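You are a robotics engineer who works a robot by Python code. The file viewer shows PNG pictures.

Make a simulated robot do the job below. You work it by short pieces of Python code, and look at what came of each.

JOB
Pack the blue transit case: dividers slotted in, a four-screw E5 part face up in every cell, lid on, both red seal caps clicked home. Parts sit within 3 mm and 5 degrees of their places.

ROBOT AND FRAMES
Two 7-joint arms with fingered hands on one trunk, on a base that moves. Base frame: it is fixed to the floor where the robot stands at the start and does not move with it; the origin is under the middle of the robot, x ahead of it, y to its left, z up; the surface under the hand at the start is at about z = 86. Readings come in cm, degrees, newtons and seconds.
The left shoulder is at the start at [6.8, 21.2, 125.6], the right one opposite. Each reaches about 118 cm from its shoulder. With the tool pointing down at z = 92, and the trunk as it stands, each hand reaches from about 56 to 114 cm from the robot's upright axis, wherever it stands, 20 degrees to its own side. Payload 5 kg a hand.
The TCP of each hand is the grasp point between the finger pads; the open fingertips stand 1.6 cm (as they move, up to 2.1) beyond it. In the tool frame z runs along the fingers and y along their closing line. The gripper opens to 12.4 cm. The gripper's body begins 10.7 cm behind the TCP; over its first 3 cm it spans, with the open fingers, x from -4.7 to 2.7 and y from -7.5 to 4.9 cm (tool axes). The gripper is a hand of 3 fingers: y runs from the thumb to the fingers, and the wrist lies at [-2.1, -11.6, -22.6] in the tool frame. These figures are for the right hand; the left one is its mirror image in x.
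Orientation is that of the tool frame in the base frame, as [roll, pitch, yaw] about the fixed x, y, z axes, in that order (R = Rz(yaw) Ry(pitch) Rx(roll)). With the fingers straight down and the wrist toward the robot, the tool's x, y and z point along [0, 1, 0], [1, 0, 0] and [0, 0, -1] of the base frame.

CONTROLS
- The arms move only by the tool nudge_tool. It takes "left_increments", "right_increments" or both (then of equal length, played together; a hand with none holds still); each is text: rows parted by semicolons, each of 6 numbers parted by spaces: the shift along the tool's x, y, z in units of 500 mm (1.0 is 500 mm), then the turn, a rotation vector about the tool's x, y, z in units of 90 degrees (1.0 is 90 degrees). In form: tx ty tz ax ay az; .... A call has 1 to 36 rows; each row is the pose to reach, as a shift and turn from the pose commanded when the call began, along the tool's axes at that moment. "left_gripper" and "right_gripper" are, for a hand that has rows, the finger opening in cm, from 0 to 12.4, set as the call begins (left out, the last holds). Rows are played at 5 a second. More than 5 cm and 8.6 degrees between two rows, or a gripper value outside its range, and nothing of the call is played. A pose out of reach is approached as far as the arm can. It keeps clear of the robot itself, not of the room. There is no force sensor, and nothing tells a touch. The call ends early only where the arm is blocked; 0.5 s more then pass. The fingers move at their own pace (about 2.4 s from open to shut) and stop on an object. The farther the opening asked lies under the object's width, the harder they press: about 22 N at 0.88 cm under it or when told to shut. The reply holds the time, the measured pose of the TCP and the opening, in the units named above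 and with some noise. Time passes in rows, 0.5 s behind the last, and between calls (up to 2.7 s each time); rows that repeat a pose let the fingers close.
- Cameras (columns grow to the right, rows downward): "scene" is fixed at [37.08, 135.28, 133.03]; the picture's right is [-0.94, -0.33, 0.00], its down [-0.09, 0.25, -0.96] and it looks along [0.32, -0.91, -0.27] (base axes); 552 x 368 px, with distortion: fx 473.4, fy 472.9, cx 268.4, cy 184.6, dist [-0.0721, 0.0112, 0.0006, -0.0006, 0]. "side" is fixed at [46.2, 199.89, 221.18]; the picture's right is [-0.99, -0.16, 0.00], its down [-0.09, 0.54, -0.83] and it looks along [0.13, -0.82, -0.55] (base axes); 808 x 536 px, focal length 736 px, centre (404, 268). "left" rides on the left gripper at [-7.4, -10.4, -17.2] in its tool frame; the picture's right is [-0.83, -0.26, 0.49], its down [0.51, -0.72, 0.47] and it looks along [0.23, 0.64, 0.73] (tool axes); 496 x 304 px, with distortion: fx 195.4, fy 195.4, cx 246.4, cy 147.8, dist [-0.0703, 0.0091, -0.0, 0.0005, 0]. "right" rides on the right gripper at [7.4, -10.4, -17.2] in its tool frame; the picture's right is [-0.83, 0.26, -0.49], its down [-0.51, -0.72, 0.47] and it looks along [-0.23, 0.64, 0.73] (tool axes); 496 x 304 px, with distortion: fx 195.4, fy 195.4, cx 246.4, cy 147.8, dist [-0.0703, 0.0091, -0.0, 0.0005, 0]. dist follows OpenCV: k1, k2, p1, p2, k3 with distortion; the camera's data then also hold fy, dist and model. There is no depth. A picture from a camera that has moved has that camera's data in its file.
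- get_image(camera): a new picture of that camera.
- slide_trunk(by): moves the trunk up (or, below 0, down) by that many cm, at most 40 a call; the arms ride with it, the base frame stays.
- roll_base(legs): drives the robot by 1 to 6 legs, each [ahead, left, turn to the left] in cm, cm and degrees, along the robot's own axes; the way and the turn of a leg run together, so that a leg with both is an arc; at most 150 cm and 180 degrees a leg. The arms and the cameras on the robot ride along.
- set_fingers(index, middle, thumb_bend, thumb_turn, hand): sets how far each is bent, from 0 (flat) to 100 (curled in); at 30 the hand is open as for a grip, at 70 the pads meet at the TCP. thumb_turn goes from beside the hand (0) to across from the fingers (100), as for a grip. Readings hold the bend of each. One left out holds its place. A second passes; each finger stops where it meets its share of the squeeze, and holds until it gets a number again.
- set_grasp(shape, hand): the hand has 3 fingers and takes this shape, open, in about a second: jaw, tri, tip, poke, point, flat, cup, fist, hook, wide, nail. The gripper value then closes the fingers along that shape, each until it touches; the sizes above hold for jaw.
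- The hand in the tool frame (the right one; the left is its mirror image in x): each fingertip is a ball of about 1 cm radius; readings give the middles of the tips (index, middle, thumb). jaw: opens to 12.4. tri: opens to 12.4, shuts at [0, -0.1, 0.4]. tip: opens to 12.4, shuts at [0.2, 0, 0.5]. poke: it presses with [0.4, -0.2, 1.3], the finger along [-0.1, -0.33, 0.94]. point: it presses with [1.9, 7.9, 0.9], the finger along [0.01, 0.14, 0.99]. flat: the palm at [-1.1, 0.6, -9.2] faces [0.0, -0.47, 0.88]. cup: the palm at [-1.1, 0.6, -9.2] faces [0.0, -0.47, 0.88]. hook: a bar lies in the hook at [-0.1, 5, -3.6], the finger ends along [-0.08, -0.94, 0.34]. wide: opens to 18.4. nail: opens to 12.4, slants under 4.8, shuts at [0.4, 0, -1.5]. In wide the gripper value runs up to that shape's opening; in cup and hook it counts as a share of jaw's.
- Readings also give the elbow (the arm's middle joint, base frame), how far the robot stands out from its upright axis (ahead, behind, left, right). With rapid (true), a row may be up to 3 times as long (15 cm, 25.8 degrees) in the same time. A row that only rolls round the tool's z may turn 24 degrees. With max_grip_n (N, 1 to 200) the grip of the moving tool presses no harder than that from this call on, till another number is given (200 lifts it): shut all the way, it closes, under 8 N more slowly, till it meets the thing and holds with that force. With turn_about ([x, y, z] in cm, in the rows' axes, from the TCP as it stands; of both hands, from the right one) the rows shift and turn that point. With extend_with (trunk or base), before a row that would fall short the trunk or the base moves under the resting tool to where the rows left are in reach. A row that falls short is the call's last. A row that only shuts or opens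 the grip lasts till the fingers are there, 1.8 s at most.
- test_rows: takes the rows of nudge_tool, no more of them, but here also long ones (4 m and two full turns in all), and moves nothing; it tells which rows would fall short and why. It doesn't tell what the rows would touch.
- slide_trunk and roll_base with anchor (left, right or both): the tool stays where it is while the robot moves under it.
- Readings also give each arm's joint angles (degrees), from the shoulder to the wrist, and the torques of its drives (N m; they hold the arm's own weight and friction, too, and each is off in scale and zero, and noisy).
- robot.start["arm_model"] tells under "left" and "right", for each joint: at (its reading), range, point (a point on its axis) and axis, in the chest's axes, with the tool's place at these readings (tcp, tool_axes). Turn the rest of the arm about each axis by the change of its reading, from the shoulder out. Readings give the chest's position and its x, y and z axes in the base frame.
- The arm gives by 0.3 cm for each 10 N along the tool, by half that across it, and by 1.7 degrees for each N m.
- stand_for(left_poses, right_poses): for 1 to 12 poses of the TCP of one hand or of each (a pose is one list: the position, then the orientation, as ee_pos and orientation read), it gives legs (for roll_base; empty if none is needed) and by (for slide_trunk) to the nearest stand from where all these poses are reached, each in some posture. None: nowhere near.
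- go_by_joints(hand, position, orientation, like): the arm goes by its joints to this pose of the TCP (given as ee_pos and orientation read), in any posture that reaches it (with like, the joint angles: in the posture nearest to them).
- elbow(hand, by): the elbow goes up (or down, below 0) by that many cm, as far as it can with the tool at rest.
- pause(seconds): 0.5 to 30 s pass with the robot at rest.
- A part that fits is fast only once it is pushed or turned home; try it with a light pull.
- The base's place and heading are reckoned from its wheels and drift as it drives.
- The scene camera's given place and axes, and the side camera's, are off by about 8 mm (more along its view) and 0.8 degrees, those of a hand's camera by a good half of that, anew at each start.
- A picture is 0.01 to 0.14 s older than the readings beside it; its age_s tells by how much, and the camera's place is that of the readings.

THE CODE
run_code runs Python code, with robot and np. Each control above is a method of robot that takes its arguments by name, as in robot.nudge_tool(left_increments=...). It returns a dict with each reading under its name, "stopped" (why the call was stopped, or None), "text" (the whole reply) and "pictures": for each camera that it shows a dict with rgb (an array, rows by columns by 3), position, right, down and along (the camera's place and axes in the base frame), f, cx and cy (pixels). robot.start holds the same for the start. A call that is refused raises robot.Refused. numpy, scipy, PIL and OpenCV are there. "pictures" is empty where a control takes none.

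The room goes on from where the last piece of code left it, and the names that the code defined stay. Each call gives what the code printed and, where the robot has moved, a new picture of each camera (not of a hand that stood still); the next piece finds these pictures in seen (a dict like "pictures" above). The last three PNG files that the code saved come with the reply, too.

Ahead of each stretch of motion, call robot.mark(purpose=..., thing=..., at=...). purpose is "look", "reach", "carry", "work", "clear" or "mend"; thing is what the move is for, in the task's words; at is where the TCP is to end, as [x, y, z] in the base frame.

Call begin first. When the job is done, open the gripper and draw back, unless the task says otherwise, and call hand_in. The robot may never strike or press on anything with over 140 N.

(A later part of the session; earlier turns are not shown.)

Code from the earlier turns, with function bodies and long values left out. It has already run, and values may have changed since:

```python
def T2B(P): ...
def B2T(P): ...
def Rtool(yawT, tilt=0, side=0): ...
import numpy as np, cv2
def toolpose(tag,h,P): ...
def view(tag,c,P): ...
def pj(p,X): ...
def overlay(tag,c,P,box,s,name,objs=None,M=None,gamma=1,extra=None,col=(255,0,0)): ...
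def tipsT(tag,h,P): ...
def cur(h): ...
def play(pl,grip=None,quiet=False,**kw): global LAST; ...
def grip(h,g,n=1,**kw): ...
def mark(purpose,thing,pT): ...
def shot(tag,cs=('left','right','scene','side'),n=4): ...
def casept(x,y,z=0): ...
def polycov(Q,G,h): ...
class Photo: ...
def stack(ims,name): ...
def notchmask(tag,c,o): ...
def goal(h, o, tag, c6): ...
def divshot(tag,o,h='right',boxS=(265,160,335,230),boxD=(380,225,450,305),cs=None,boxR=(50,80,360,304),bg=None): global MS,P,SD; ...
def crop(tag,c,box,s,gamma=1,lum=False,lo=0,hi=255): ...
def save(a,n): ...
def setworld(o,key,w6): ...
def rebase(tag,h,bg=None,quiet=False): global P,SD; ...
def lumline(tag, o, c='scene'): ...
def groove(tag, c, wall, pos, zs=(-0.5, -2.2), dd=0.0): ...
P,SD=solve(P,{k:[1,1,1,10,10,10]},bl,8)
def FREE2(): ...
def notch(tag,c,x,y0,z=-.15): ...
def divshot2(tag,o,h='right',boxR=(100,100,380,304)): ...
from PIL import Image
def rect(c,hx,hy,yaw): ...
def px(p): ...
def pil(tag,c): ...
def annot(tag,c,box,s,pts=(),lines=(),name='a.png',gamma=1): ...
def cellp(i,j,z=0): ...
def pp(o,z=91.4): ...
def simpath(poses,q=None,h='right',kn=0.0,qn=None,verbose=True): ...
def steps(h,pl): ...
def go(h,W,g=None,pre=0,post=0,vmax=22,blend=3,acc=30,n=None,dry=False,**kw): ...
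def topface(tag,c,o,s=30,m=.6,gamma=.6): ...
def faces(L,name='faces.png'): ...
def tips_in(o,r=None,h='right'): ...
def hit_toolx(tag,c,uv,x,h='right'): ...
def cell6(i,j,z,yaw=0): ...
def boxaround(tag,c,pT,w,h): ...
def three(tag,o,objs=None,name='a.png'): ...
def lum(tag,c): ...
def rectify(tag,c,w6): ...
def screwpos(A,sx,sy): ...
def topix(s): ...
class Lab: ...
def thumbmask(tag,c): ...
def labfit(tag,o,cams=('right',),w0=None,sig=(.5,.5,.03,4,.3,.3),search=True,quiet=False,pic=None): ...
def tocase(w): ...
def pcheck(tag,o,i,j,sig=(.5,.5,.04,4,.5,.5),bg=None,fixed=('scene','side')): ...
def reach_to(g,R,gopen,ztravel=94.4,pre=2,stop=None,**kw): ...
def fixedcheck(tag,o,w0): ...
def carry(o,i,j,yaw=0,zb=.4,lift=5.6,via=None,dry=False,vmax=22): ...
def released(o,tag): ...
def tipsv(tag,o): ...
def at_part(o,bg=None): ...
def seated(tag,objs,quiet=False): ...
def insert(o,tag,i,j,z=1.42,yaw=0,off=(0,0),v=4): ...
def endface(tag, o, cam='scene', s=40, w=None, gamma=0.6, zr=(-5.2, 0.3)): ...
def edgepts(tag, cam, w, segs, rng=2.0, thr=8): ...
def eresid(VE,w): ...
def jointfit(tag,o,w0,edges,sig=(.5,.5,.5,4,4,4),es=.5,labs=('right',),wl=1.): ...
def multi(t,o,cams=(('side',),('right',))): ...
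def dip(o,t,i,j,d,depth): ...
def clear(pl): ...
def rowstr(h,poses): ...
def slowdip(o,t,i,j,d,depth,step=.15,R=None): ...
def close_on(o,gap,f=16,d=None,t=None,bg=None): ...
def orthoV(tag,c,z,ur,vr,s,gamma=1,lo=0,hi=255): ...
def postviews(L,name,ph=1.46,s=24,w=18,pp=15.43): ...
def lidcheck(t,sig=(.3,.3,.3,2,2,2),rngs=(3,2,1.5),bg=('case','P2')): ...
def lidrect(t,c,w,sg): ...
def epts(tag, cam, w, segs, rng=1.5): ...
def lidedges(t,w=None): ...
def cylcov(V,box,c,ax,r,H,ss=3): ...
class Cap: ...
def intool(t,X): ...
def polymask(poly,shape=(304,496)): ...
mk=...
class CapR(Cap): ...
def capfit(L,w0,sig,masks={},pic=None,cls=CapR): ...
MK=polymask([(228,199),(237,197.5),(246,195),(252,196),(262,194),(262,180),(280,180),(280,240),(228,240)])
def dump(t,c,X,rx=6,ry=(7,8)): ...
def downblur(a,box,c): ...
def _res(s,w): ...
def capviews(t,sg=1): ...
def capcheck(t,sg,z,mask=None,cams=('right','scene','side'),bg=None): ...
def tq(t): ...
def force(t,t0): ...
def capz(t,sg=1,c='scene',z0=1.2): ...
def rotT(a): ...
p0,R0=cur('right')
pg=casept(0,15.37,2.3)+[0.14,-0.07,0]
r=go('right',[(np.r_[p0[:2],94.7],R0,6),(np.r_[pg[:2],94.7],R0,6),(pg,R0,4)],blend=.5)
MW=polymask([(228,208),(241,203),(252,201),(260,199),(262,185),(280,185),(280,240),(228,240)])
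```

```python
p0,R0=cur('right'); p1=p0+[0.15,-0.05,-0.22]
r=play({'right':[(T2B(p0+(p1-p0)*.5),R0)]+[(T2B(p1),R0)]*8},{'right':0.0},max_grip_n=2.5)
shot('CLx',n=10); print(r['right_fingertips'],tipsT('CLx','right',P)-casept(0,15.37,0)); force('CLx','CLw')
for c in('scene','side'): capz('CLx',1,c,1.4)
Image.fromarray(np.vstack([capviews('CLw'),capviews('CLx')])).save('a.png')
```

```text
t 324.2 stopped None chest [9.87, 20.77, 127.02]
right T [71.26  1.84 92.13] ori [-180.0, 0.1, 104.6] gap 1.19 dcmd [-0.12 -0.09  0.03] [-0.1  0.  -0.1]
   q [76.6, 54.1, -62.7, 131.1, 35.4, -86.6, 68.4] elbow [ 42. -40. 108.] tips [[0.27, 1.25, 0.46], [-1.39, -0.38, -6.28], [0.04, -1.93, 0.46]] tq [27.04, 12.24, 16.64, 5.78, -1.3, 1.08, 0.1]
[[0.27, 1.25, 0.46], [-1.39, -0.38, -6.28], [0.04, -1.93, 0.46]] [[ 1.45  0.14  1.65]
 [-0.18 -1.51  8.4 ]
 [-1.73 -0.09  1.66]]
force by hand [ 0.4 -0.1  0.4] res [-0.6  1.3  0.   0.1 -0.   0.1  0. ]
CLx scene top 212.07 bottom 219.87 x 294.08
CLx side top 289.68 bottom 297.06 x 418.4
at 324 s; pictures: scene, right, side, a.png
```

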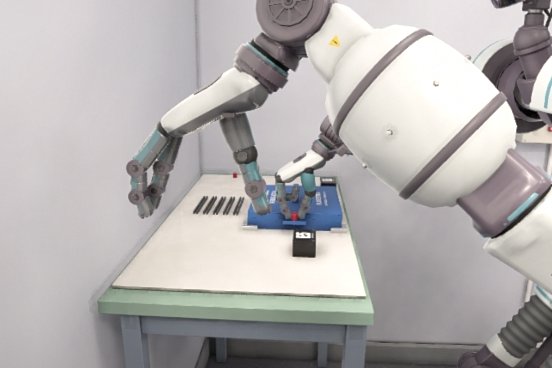

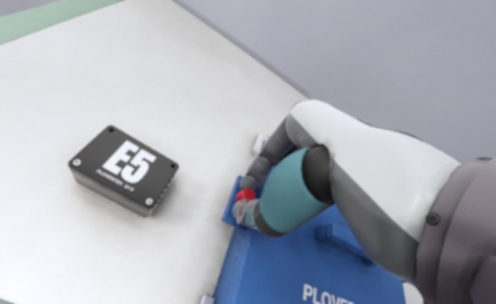

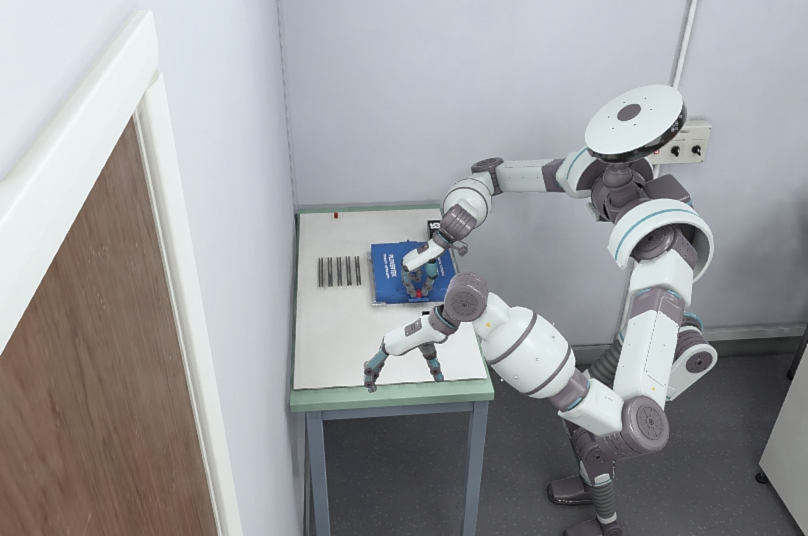

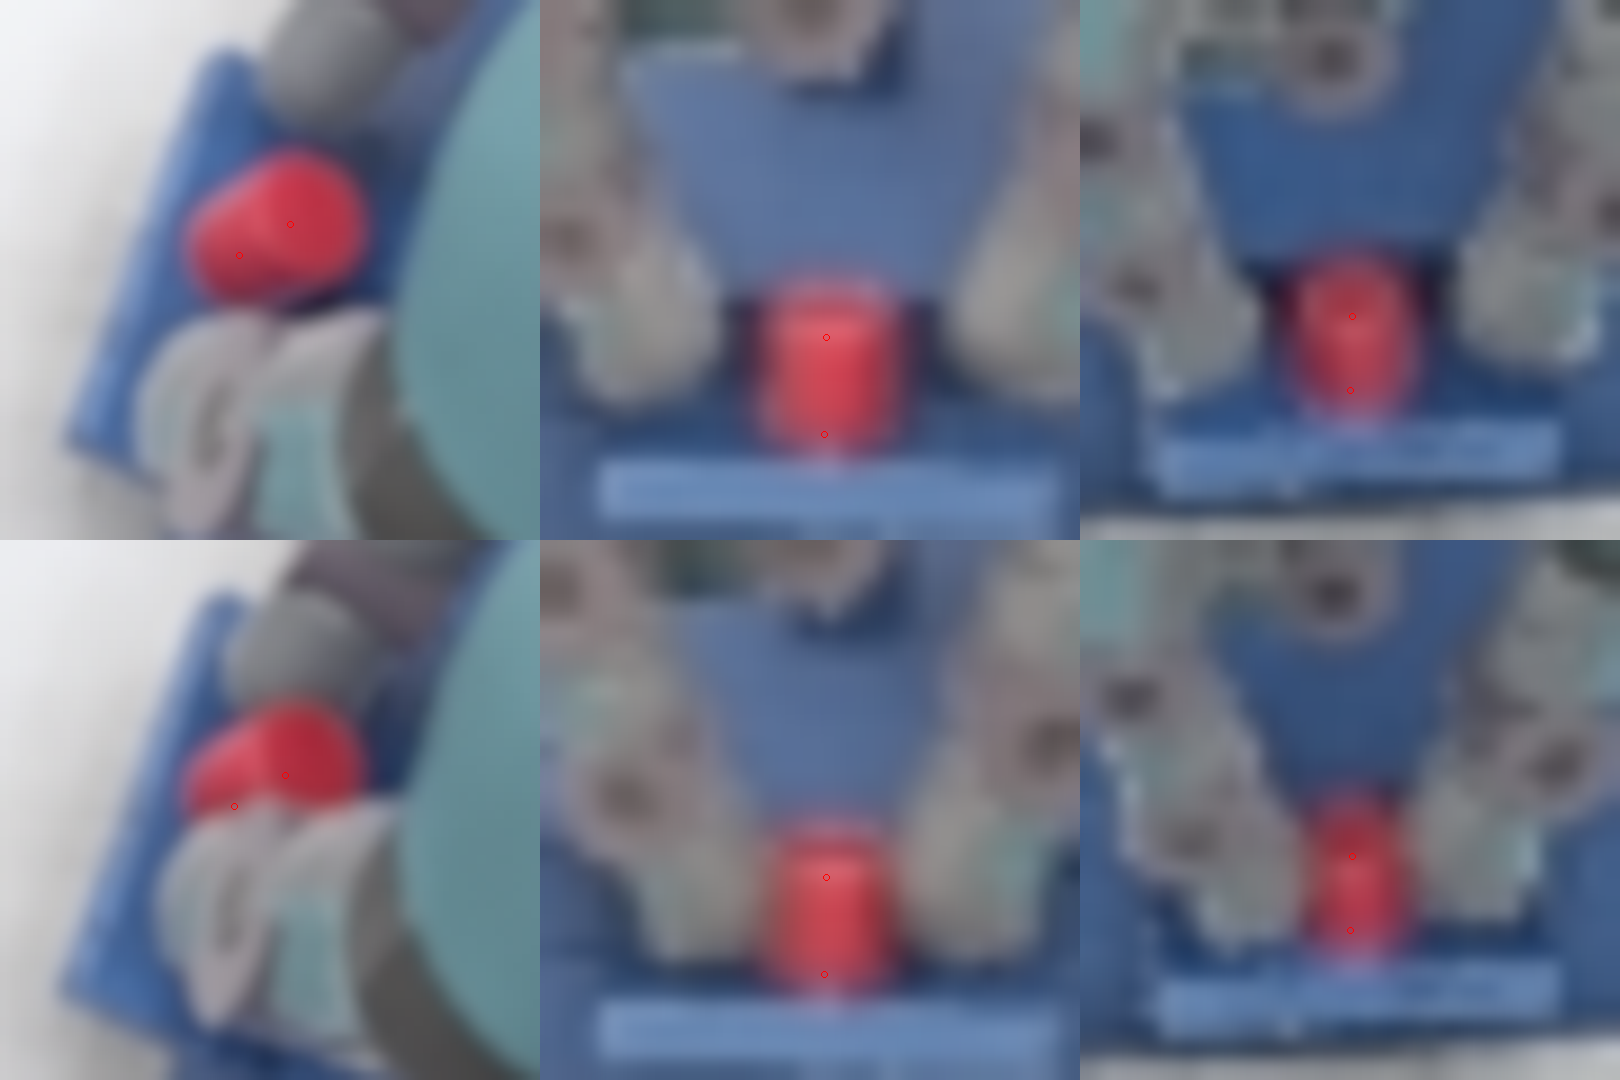

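```python
p0,R0=cur('right'); mark('work','red seal cap',p0+[0,0,.4])
r=play({'right':[(T2B(p0+[0,0,z]),R0) for z in(.15,.3,.42)]})
shot('CLy',n=12); print(r['right_fingertips'],tipsT('CLy','right',P)-casept(0,15.37,0)); force('CLy','CLx'); force('CLy','CLq'); force('CLy','CLp')
for c in('scene','side'): capz('CLy',1,c,1.4)
Image.fromarray(np.vstack([capviews('CLx'),capviews('CLy')])).save('a.png')
```

```text
t 325.3 stopped None chest [9.89, 20.76, 127.02]
right T [71.42  1.89 92.34] ori [-180.0, 0.1, 104.6] gap 1.19 dcmd [ 0.04 -0.03 -0.18] [-0.1  0.  -0.1]
   q [76.9, 53.9, -62.6, 131.2, 35.7, -86.9, 68.4] elbow [ 42. -40. 108.] tips [[0.27, 1.25, 0.46], [-1.39, -0.38, -6.28], [0.1, -2.02, 0.45]] tq [29.11, 12.01, 18.1, 6.5, -1.41, 1.36, 0.13]
[[0.27, 1.25, 0.46], [-1.39, -0.38, -6.28], [0.1, -2.02, 0.45]] [[ 1.58  0.19  1.96]
 [-0.06 -1.46  8.7 ]
 [-1.69  0.02  1.97]]
force by hand [-0.4  0.4  3.1] res [ 0.5  0.2  0.1 -0.1  0.1  0.  -0. ]
force by hand [0.1 0.6 3.8] res [-0.6  1.9  0.2  0.   0.   0.1  0.1]
force by hand [0.5 0.8 3. ] res [ 0.4  1.1  0.2 -0.2  0.1  0.1 -0. ]
CLy scene top 212.08 bottom 219.88 x 294.08
CLy side top 289.59 bottom 297.02 x 418.4
at 325 s; pictures: scene, right, side, a.png
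```

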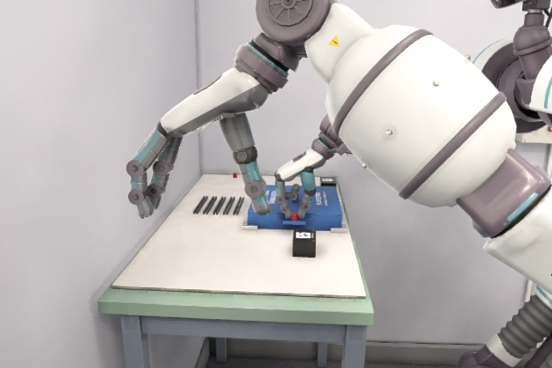

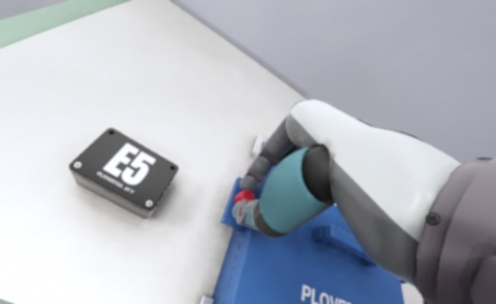

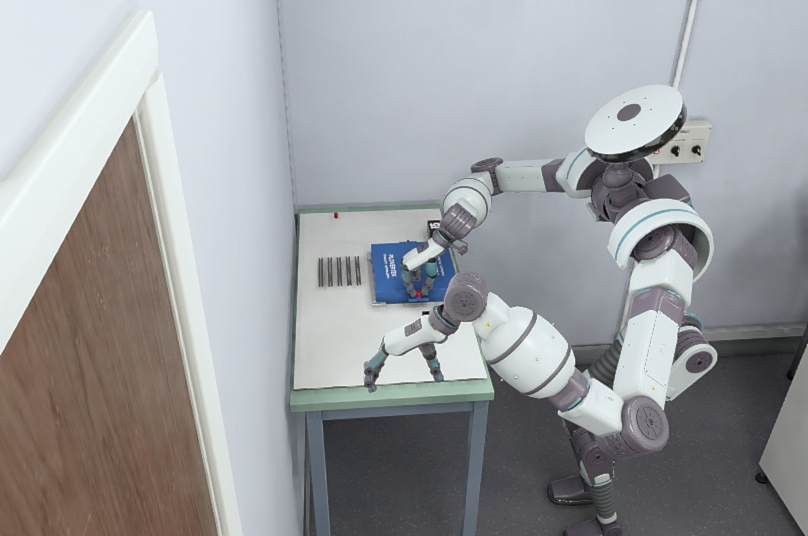

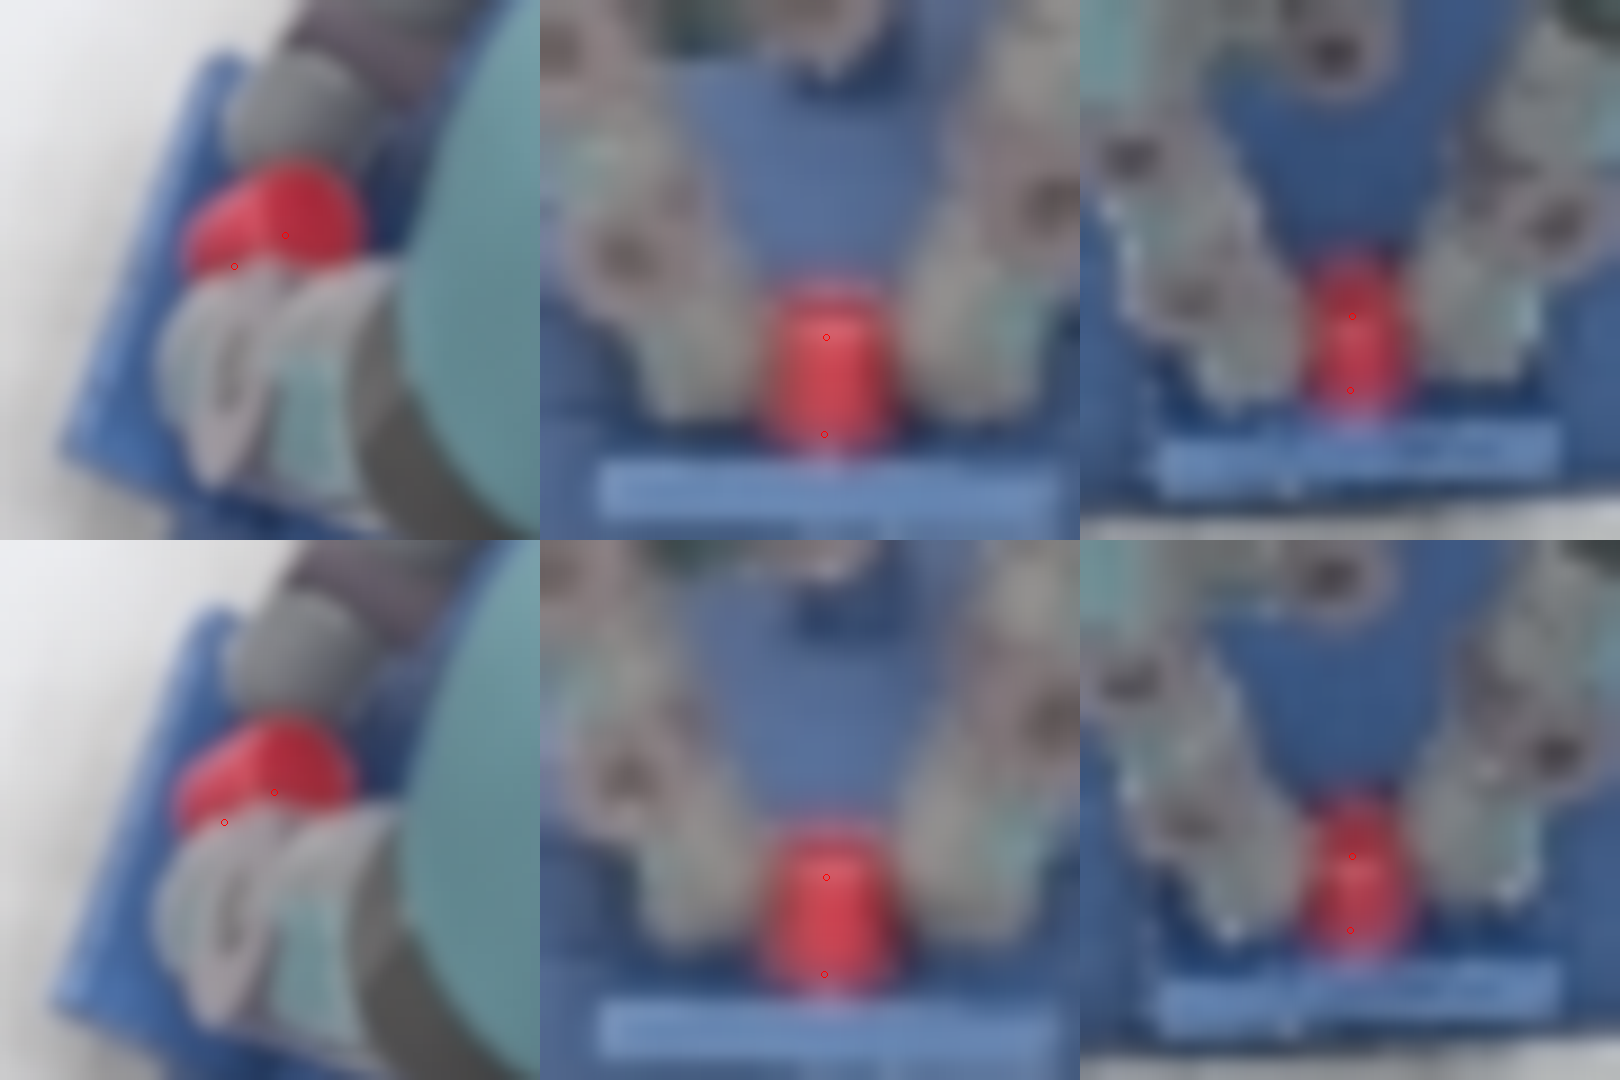

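```python
p0,R0=cur('right'); RC=Rtool(-15); gC=np.r_[P['capR'][:2],88.68]-(B2T(RC.apply([0.1,-0.12,0]))-B2T(np.zeros(3)))
mark('reach','red seal cap',gC)
W=[(p0+[0,0,2.4],R0,7),(np.r_[p0[0]+.8,p0[1]-1,97.0],R0,12),(np.r_[84,-28,97.0],Rtool(-8)),(np.r_[gC[:2],93.0],RC),(gC+[0,0,1.6],RC,8),(gC,RC,4)]
pl=go('right',W,dry=True,blend=2,pre=3); clear(pl)
r=go('right',W,g=3.4,blend=2,pre=3,max_grip_n=200)
shot('CRg',n=8); print(r['right_fingertips'])
w=capfit([('CRg','right')],[94.63,-54.40,86.83,0,0,.78,1.85],[.3,.3,.02,.01,.01,.05,.1],masks={('CRg','right'):mk}); print('tool',toolpose('CRg','right',P)[0],'cap bottom in tool',intool('CRg',w[:3]))
w=capfit([('CLg','right')],[89.09,33.46,86.83,0,0,.78,1.85],[.3,.3,.02,.01,.01,.05,.1],masks={('CLg','right'):mk}); print('(first cap) in tool',intool('CLg',w[:3]))
for c in('scene','side'): capz('CRg',1,c,1.4)
annot('CRg','right',(190,130,320,260),8,name='a.png',pts=[P['capR'],np.r_[P['capR'][:2],86.85]]+list(tipsT('CRg','right',P)));
```

```text
rows 27 [4.3 1.1]
[[ 71.38   1.92  92.52]
 [ 71.38   1.92  92.52]
 [ 71.38   1.92  92.52]
 [ 71.38   1.92  93.37]
 [ 71.51   1.76  95.02]
 [ 72.28   0.57  96.75]
 [ 73.21  -1.6   97.  ]
 [ 74.42  -4.56  97.  ]
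 [ 76.    -8.41  97.  ]
 [ 77.61 -12.36  97.  ]
 [ 79.23 -16.31  97.  ]
 [ 80.78 -20.11  97.  ]
 [ 82.09 -23.31  97.  ]
 [ 83.14 -25.89  97.  ]
 [ 84.02 -28.06  96.93]
 [ 84.9  -30.24  96.66]
 [ 86.04 -33.06  96.24]
 [ 87.56 -36.82  95.67]
 [ 89.15 -40.74  95.08]
 [ 90.73 -44.65  94.49]
 [ 92.15 -48.17  93.96]
 [ 93.33 -51.08  93.52]
 [ 94.25 -53.38  93.11]
 [ 94.72 -54.52  91.78]
 [ 94.72 -54.53  90.27]
 [ 94.72 -54.53  89.28]
 [ 94.72 -54.53  88.68]]
max [  0.   87.6 102.5   0.3  88.   -5.2 -40.3 117.4  67.9 -51.1  68.4]
min [  0.   61.9  79.9 -58.3  64.8 -58.6 -48.1 108.4  35.8 -88.6   8.7]
rows 27 [4.3 1.1]
t 332.4 stopped None chest [9.72, 20.81, 126.95]
right T [ 94.69 -54.51  88.86] ori [-179.9, 0.1, 89.8] gap 3.17 dcmd [-0.03  0.02  0.18] [-0.07  0.12  0.1 ]
   q [82.7, 60.8, -53.0, 56.8, 67.8, -51.4, 8.5] elbow [ 40. -44. 114.] tips [[0.12, 2.59, 0.52], [-1.32, -0.36, -5.65], [0.08, -2.8, 0.43]] tq [33.42, 22.28, 15.51, 5.67, -0.23, 1.57, 0.12]
[[0.12, 2.59, 0.52], [-1.32, -0.36, -5.65], [0.08, -2.8, 0.43]]
[ 94.88 -54.64  86.83  -0.    -0.     0.74   1.61] sd [0.02 0.02 0.02 0.01 0.01 0.01 0.05] rms [6.8]
tool [ 94.71 -54.45  88.82] cap bottom in tool [-0.14  0.22  1.99]
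[89.14 33.48 86.83 -0.   -0.    0.74  1.54] sd [0.03 0.01 0.02 0.01 0.01 0.01 0.05] rms [11.7]
(first cap) in tool [ 0.01 -0.04  1.74]
CRg scene top 211.69 bottom 219.72 x 294.12
CRg side top 289.47 bottom 296.76 x 418.07
at 332 s; pictures: scene, right, side, a.png
```

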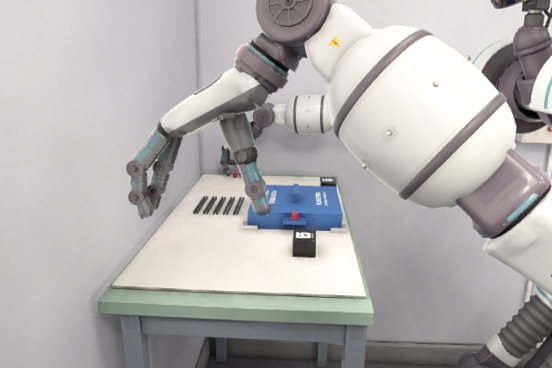

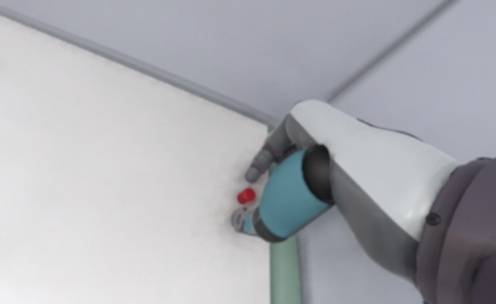

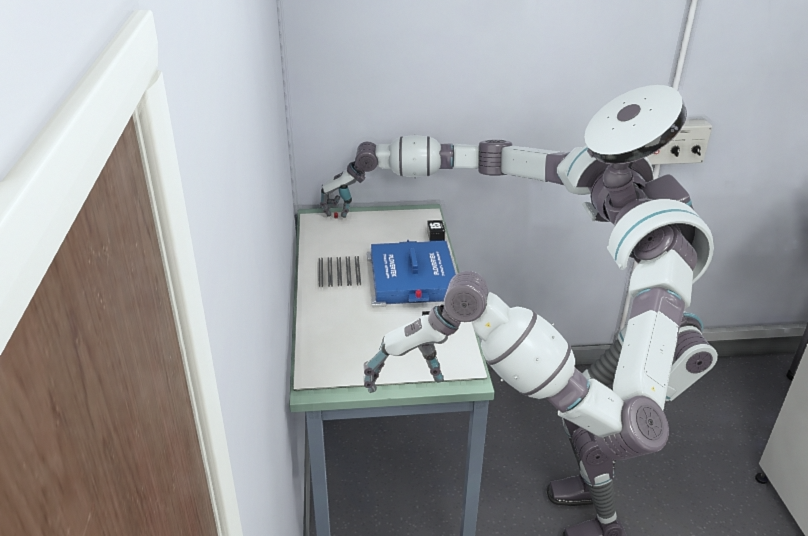

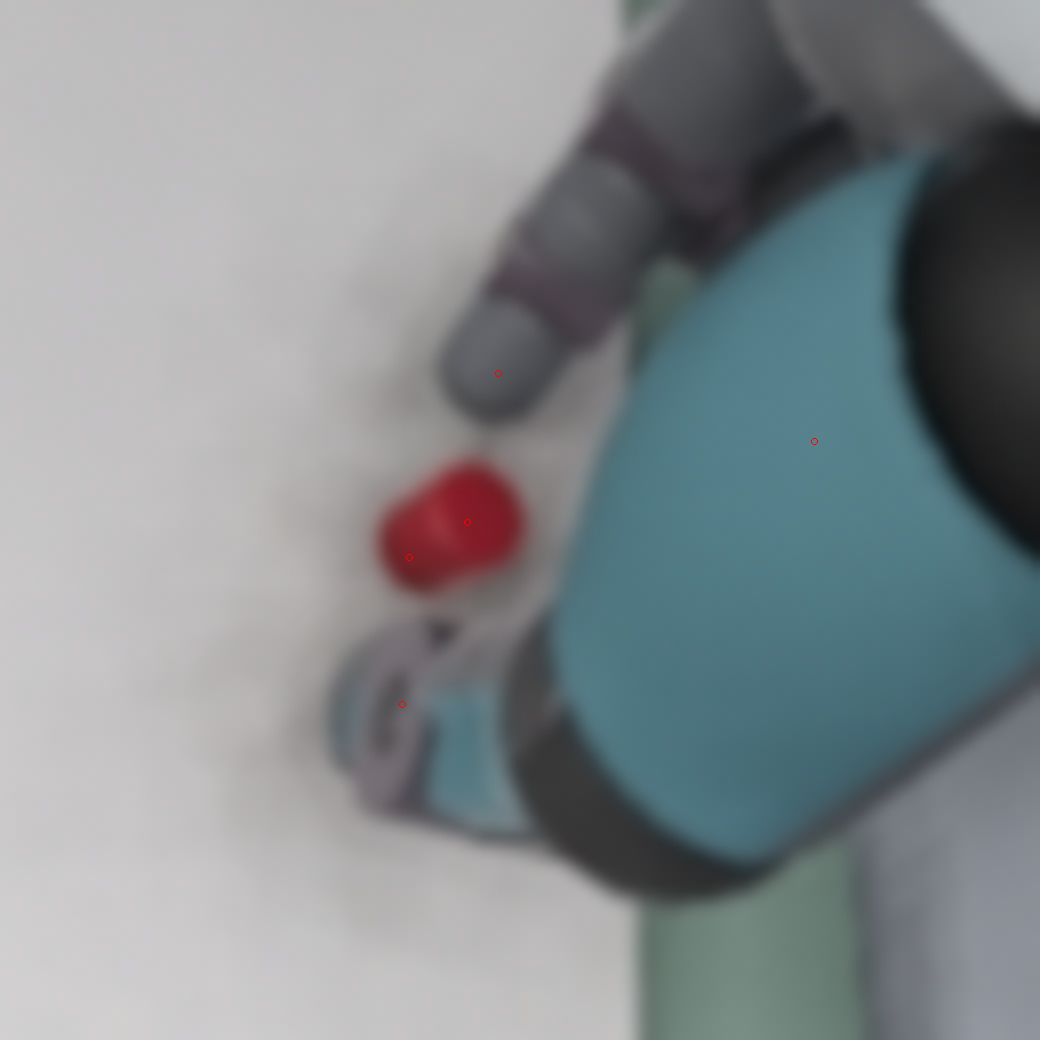

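```python
for t,X,m in(('CLg',[89.09,33.46],mk),('CRg',[94.63,-54.4],mk)):
    for cls in(Cap,CapR):
        for z0,H in((86.83,1.9),(86.95,1.75)):
            w=capfit([(t,'right')],X+[z0,0,0,.77,H],[.3,.3,.001,.01,.01,.03,.001],masks={(t,'right'):m},cls=cls); print('   ',t,cls.__name__,'in tool',intool(t,w[:3]).round(2))
for c in('scene','side'):
    V=view('CRg',c,P); x,y=pj(V,P['capR']-[0,0,.9]).round().astype(int)
ims=[np.array(annot('CRg',c,(x-14,y-16,x+14,y+12),24,name=None,gamma=.8,pts=[P['capR']]+list(tipsT('CRg','right',P)))) for c in('scene','side') for x,y in[pj(view('CRg',c,P),P['capR']).round().astype(int)]]
Image.fromarray(np.hstack(ims)).save('a.png')
```

```text
[88.98 33.39 86.83 -0.   -0.    0.72  1.9 ] sd [0.01 0.01 0.   0.01 0.01 0.01 0.  ] rms [7.9]
    CLg Cap in tool [ 0.06 -0.22  1.74]
[88.96 33.38 86.95 -0.   -0.    0.74  1.75] sd [0.01 0.01 0.   0.01 0.01 0.01 0.  ] rms [7.2]
    CLg Cap in tool [ 0.07 -0.24  1.62]
[88.93 33.45 86.83 -0.   -0.    0.71  1.9 ] sd [0.01 0.01 0.   0.01 0.01 0.01 0.  ] rms [16.2]
    CLg CapR in tool [ 0.14 -0.21  1.74]
[88.94 33.45 86.95 -0.   -0.    0.72  1.75] sd [0.01 0.01 0.   0.01 0.01 0.01 0.  ] rms [13.7]
    CLg CapR in tool [ 0.13 -0.21  1.62]
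[ 94.74 -54.59  86.83  -0.     0.     0.79   1.9 ] sd [0.01 0.01 0.   0.01 0.01 0.01 0.  ] rms [7.7]
    CRg Cap in tool [-0.13  0.08  1.99]
[ 94.73 -54.58  86.95  -0.    -0.     0.8    1.75] sd [0.01 0.01 0.   0.01 0.01 0.01 0.  ] rms [7.1]
    CRg Cap in tool [-0.12  0.06  1.87]
[ 94.8  -54.54  86.83  -0.     0.     0.7    1.9 ] sd [0.01 0.01 0.   0.01 0.01 0.01 0.  ] rms [10.5]
    CRg CapR in tool [-0.06  0.12  1.99]
[ 94.79 -54.53  86.95  -0.     0.     0.72   1.75] sd [0.01 0.01 0.   0.01 0.01 0.01 0.  ] rms [8.0]
    CRg CapR in tool [-0.05  0.11  1.87]
at 332 s; pictures: a.png
```

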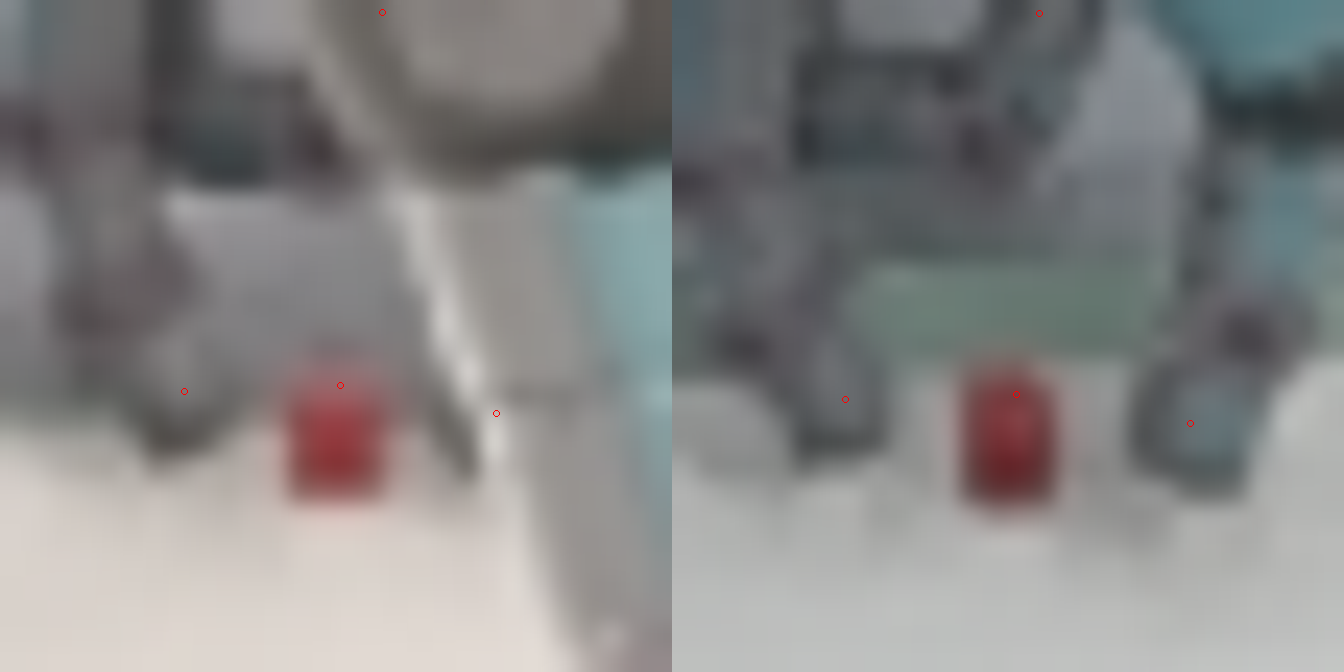

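```python
p0,R0=cur('right'); d=B2T(R0.apply([-0.14,0.22,0.14]))-B2T(np.zeros(3)); print(d)
r=play({'right':[(T2B(p0+d*.6),R0),(T2B(p0+d),R0)]},{'right':2.7})
shot('CRg2',n=8); print(r['right_fingertips'])
mk2=polymask([(228,207),(241,202.5),(252,200.5),(259,199),(262,185),(280,185),(280,240),(228,240)])|polymask([(241,165),(241,182),(249,187),(257,185.5),(268,170)])
for cls in(Cap,CapR):
    w=capfit([('CRg2','right')],[94.75,-54.55,86.95,0,0,.77,1.75],[.3,.3,.001,.01,.01,.03,.001],masks={('CRg2','right'):mk2},cls=cls); print('   ',cls.__name__,'in tool',intool('CRg2',w[:3]).round(2))
annot('CRg2','right',(210,160,290,240),10,name='a.png',pts=list(tipsT('CRg2','right',P)));
```

```text
[ 0.18 -0.19 -0.14]
t 333.2 stopped None chest [9.7, 20.81, 126.95]
right T [ 94.74 -54.69  88.73] ori [-179.9, 0.1, 89.8] gap 2.55 dcmd [-0.15  0.03  0.19] [-0.07  0.12  0.1 ]
   q [82.8, 60.5, -52.9, 56.1, 68.0, -51.3, 7.9] elbow [ 40. -44. 114.] tips [[0.3, 1.81, 0.37], [-1.28, -0.39, -5.95], [0.11, -1.98, 0.27]] tq [33.55, 22.92, 15.05, 5.51, -0.15, 1.73, 0.05]
[[0.3, 1.81, 0.37], [-1.28, -0.39, -5.95], [0.11, -1.98, 0.27]]
[ 94.7  -54.52  86.95   0.     0.     0.8    1.75] sd [0.02 0.02 0.   0.01 0.01 0.01 0.  ] rms [8.8]
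    Cap in tool [ 0.15 -0.09  1.8 ]
[ 94.8  -54.46  86.95  -0.     0.     0.73   1.75] sd [0.01 0.01 0.   0.01 0.01 0.01 0.  ] rms [18.4]
    CapR in tool [ 0.24 -0.02  1.8 ]
at 333 s; pictures: scene, right, side, a.png
```

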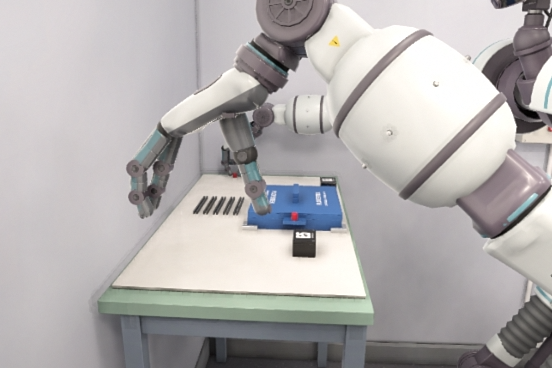

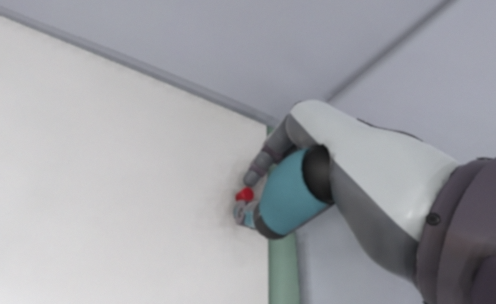

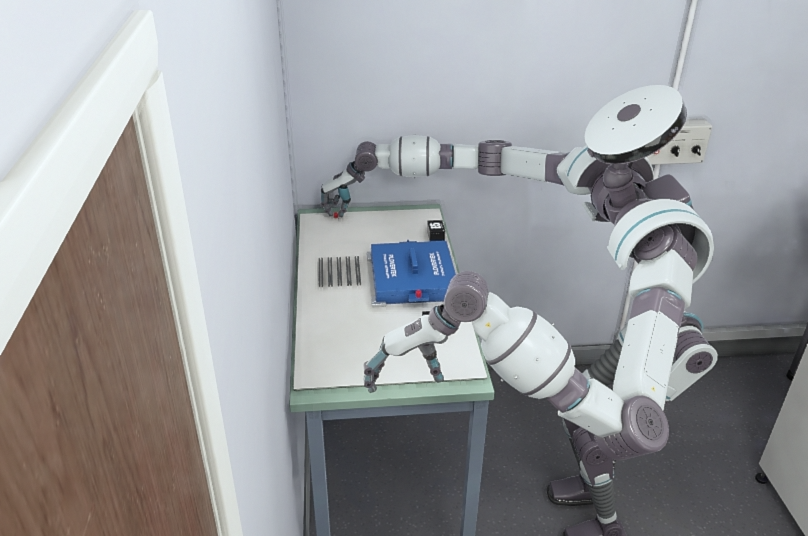

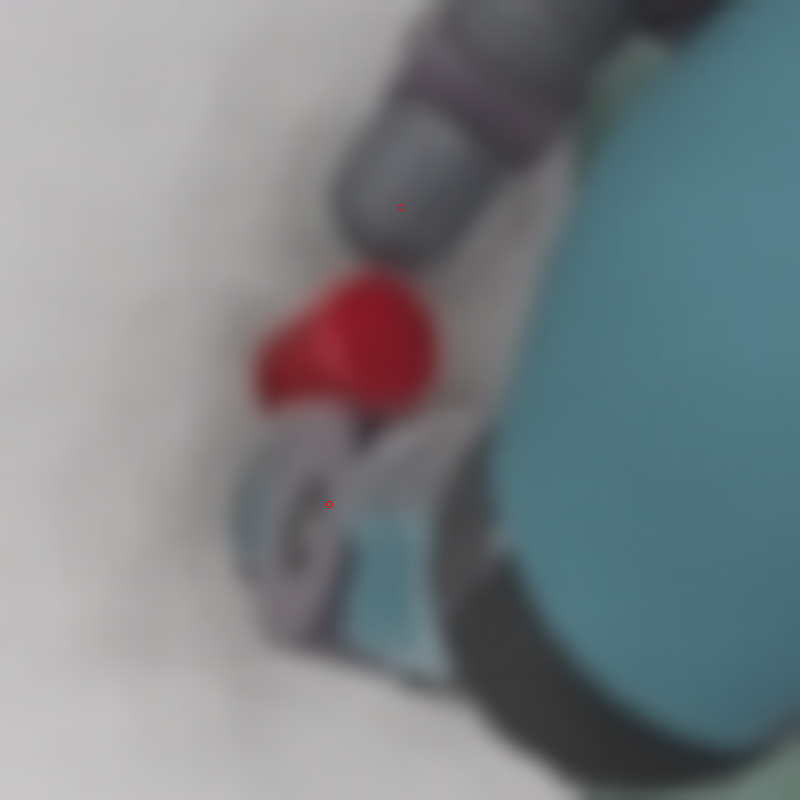

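```python
r=grip('right',0.0,max_grip_n=10)
shot('CRk',n=8); print(r['right_fingertips'])
w=capfit([('CRk','right')],[94.75,-54.5,86.95,0,0,.76,1.8],[.3,.3,.001,3,3,.01,.001],masks={('CRk','right'):MK}); print('CRk in tool',intool('CRk',w[:3]))
w=capfit([('CLk','right')],[89.09,33.46,86.95,0,0,.76,1.8],[.3,.3,.001,3,3,.01,.001],masks={('CLk','right'):MK}); print('CLk in tool',intool('CLk',w[:3]))
Image.fromarray(np.hstack([np.array(annot(t,'right',(215,165,275,230),12,name=None,gamma=.8,pts=list(tipsT(t,'right',P)))) for t in('CLk','CRk')])).save('a.png')
postviews([('Le','right',-1),('Tp','right',-1),('P5in','right',-1),('P4c','right',-1),('Lg2','scene',-1),('CRk','side',-1)],'b.png',ph=1.75,pp=15.37)
```

```text
t 334.8 stopped None chest [9.69, 20.81, 126.95]
right T [ 94.94 -54.64  88.62] ori [-179.9, 0.2, 89.8] gap 1.2 dcmd [0.05 0.08 0.08] [-0.17  0.15  0.1 ]
   q [82.9, 60.4, -52.9, 55.9, 67.9, -51.3, 7.8] elbow [ 40. -44. 114.] tips [[0.32, 1.4, 0.52], [-1.34, -0.51, -6.34], [-0.01, -1.53, 0.36]] tq [33.35, 21.45, 15.99, 6.12, -0.14, 1.6, 0.08]
[[0.32, 1.4, 0.52], [-1.34, -0.51, -6.34], [-0.01, -1.53, 0.36]]
[ 95.   -54.67  86.95  -0.58   6.28   0.76   1.8 ] sd [0.06 0.04 0.   2.21 1.76 0.01 0.  ] rms [8.6]
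CRk in tool [0.01 0.08 1.71]
[89.24 33.46 86.95 -9.28  0.47  0.76  1.8 ] sd [0.07 0.05 0.   2.49 1.83 0.01 0.  ] rms [6.6]
CLk in tool [-0.07  0.03  1.66]
at 335 s; pictures: scene, right, side, a.png, b.png
```

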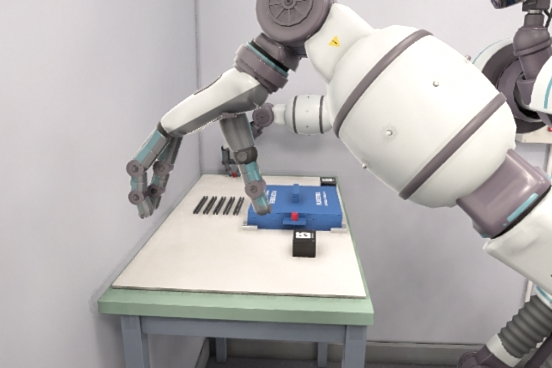

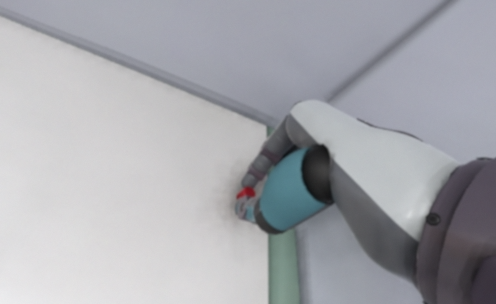

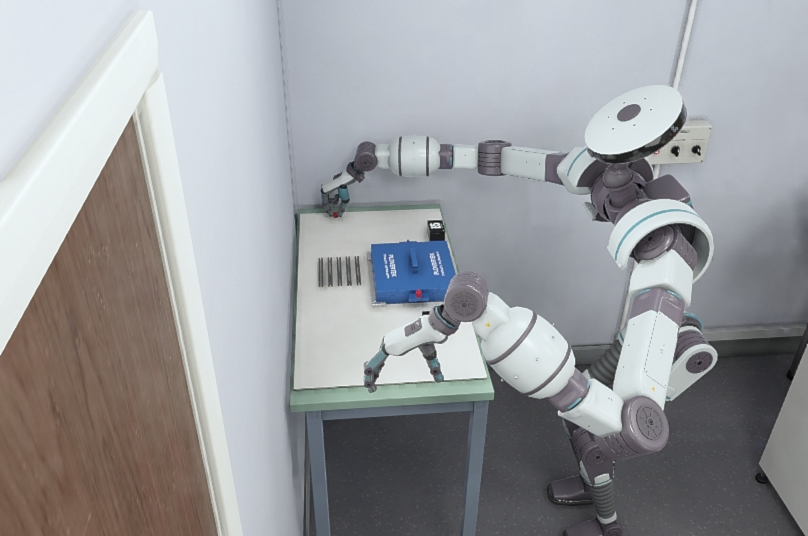

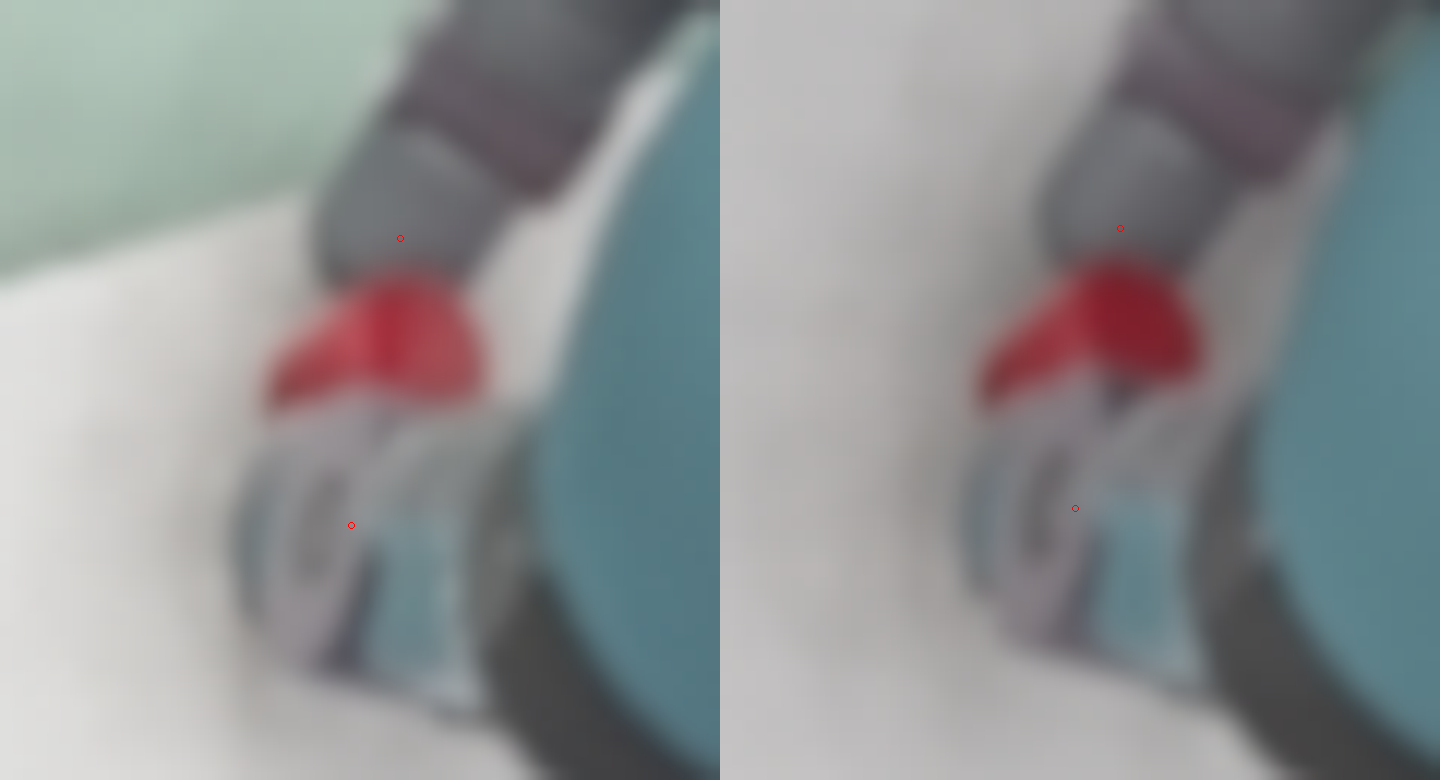

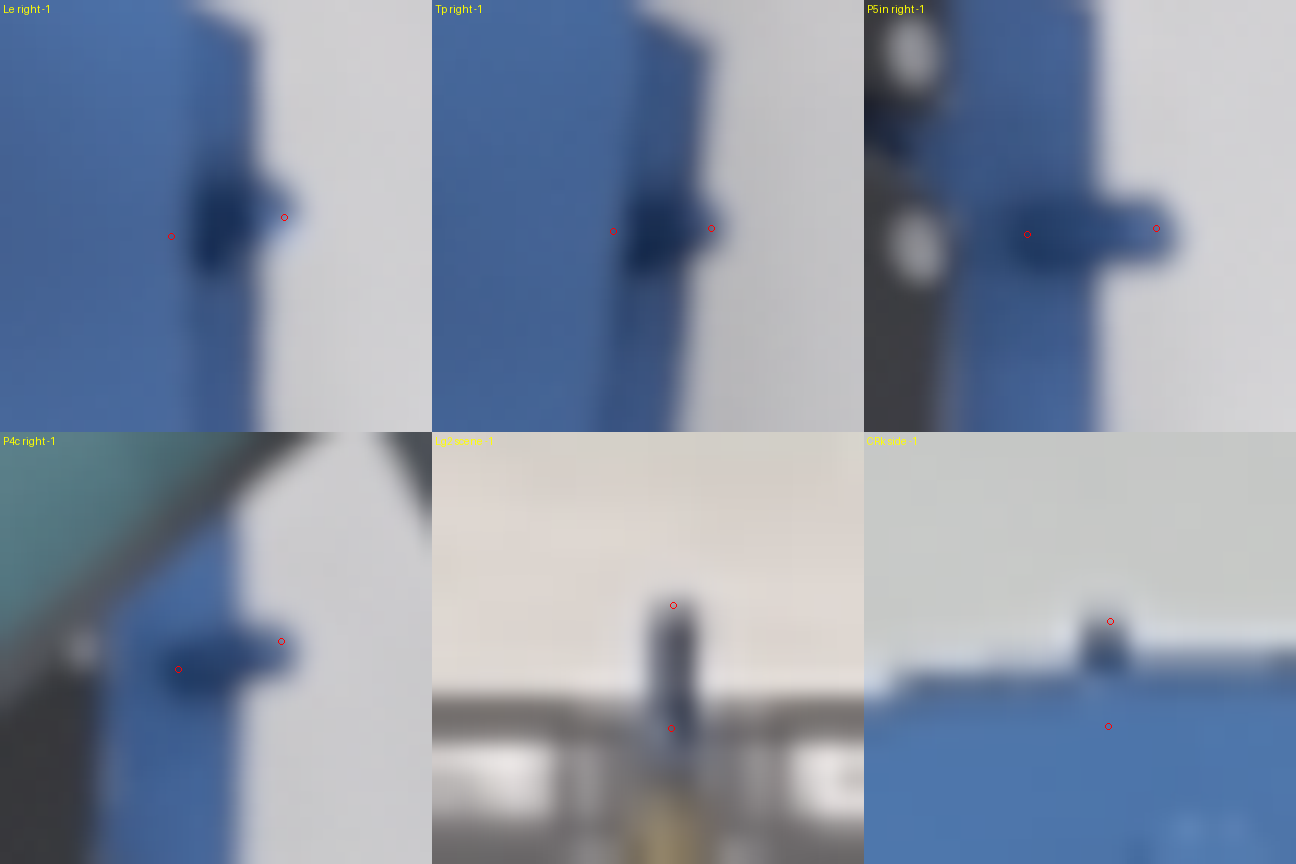

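```python
p0,R0=cur('right'); RN=Rtool(0); pF=casept(0,-15.37,1.75+0.5+1.75)+[0.08,-0.17,0]
mark('carry','red seal cap',pF-[0,0,1.8])
W=[(p0+[0,0,1.0],R0,5),(p0+[-1.2,1.2,5.0],R0,14),(pF+[0.8,-0.9,1.3],RN),(pF,RN,3)]
r=go('right',W,blend=1.5,acc=25)
shot('CRc',n=12); print(r['right_fingertips'])
def capviews(t,sg=1):
    pts=[casept(0,sg*15.37,.38),casept(0,sg*15.37,1.75)]; ims=[np.array(annot(t,'right',(215,170,275,230),9,name=None,pts=pts,gamma=.8))]
    for c in('scene','side'):
        x,y=pj(view(t,c,P),casept(0,sg*15.37,2.6)).astype(int); ims.append(np.array(annot(t,c,(x-13,y-14,x+14,y+13),20,name=None,pts=pts,gamma=.8)))
    return np.hstack(ims)
MK2=polymask([(228,199),(237,197),(245,194),(252,195),(262,193),(262,180),(280,180),(280,240),(228,240)])
capcheck('CRc',-1,2.25,mask=MK2)
Image.fromarray(np.vstack([capviews('CLc'),capviews('CRc',-1)])).save('a.png')
rebase('CRc','right',bg=['lid'])
overlay('CRc','right',P,(0,60,420,304),3,'b.png',objs=['lid']);
```

```text
rows 16 [4.3 2. ]
t 338.4 stopped None chest [9.68, 20.81, 126.91]
right T [ 71.16 -28.77  93.9 ] ori [-180.0, 0.0, 104.6] gap 1.15 dcmd [ 0.1   0.1  -0.12] [ 0.   0.  -0.1]
   q [68.1, 88.9, -54.8, 120.9, 57.9, -50.6, 43.8] elbow [ 21. -51. 124.] tips [[0.32, 1.4, 0.52], [-1.22, -0.3, -7.11], [0.06, -1.49, 0.39]] tq [17.36, 26.27, 18.66, 1.07, -0.53, 1.48, 0.08]
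[[0.32, 1.4, 0.52], [-1.22, -0.3, -7.11], [0.06, -1.49, 0.39]]
[ 71.14 -28.57  92.4    1.87   0.61   0.75   1.76] sd [0.04 0.03 0.03 2.07 1.28 0.01 0.02] rms [9.4, 8.1, 8.0]
rel post [0.15 0.12 2.38] in tool [ 0.22 -0.02  1.57] tool [ 71.15 -28.79  93.97]
tp [ 0.02  0.05 -0.12  0.23  0.12 -0.03] rms 0.34 tool [ 71.17 -28.74  93.85] off cmd [ 0.11  0.13 -0.17]
at 338 s; pictures: scene, right, side, a.png, b.png
```

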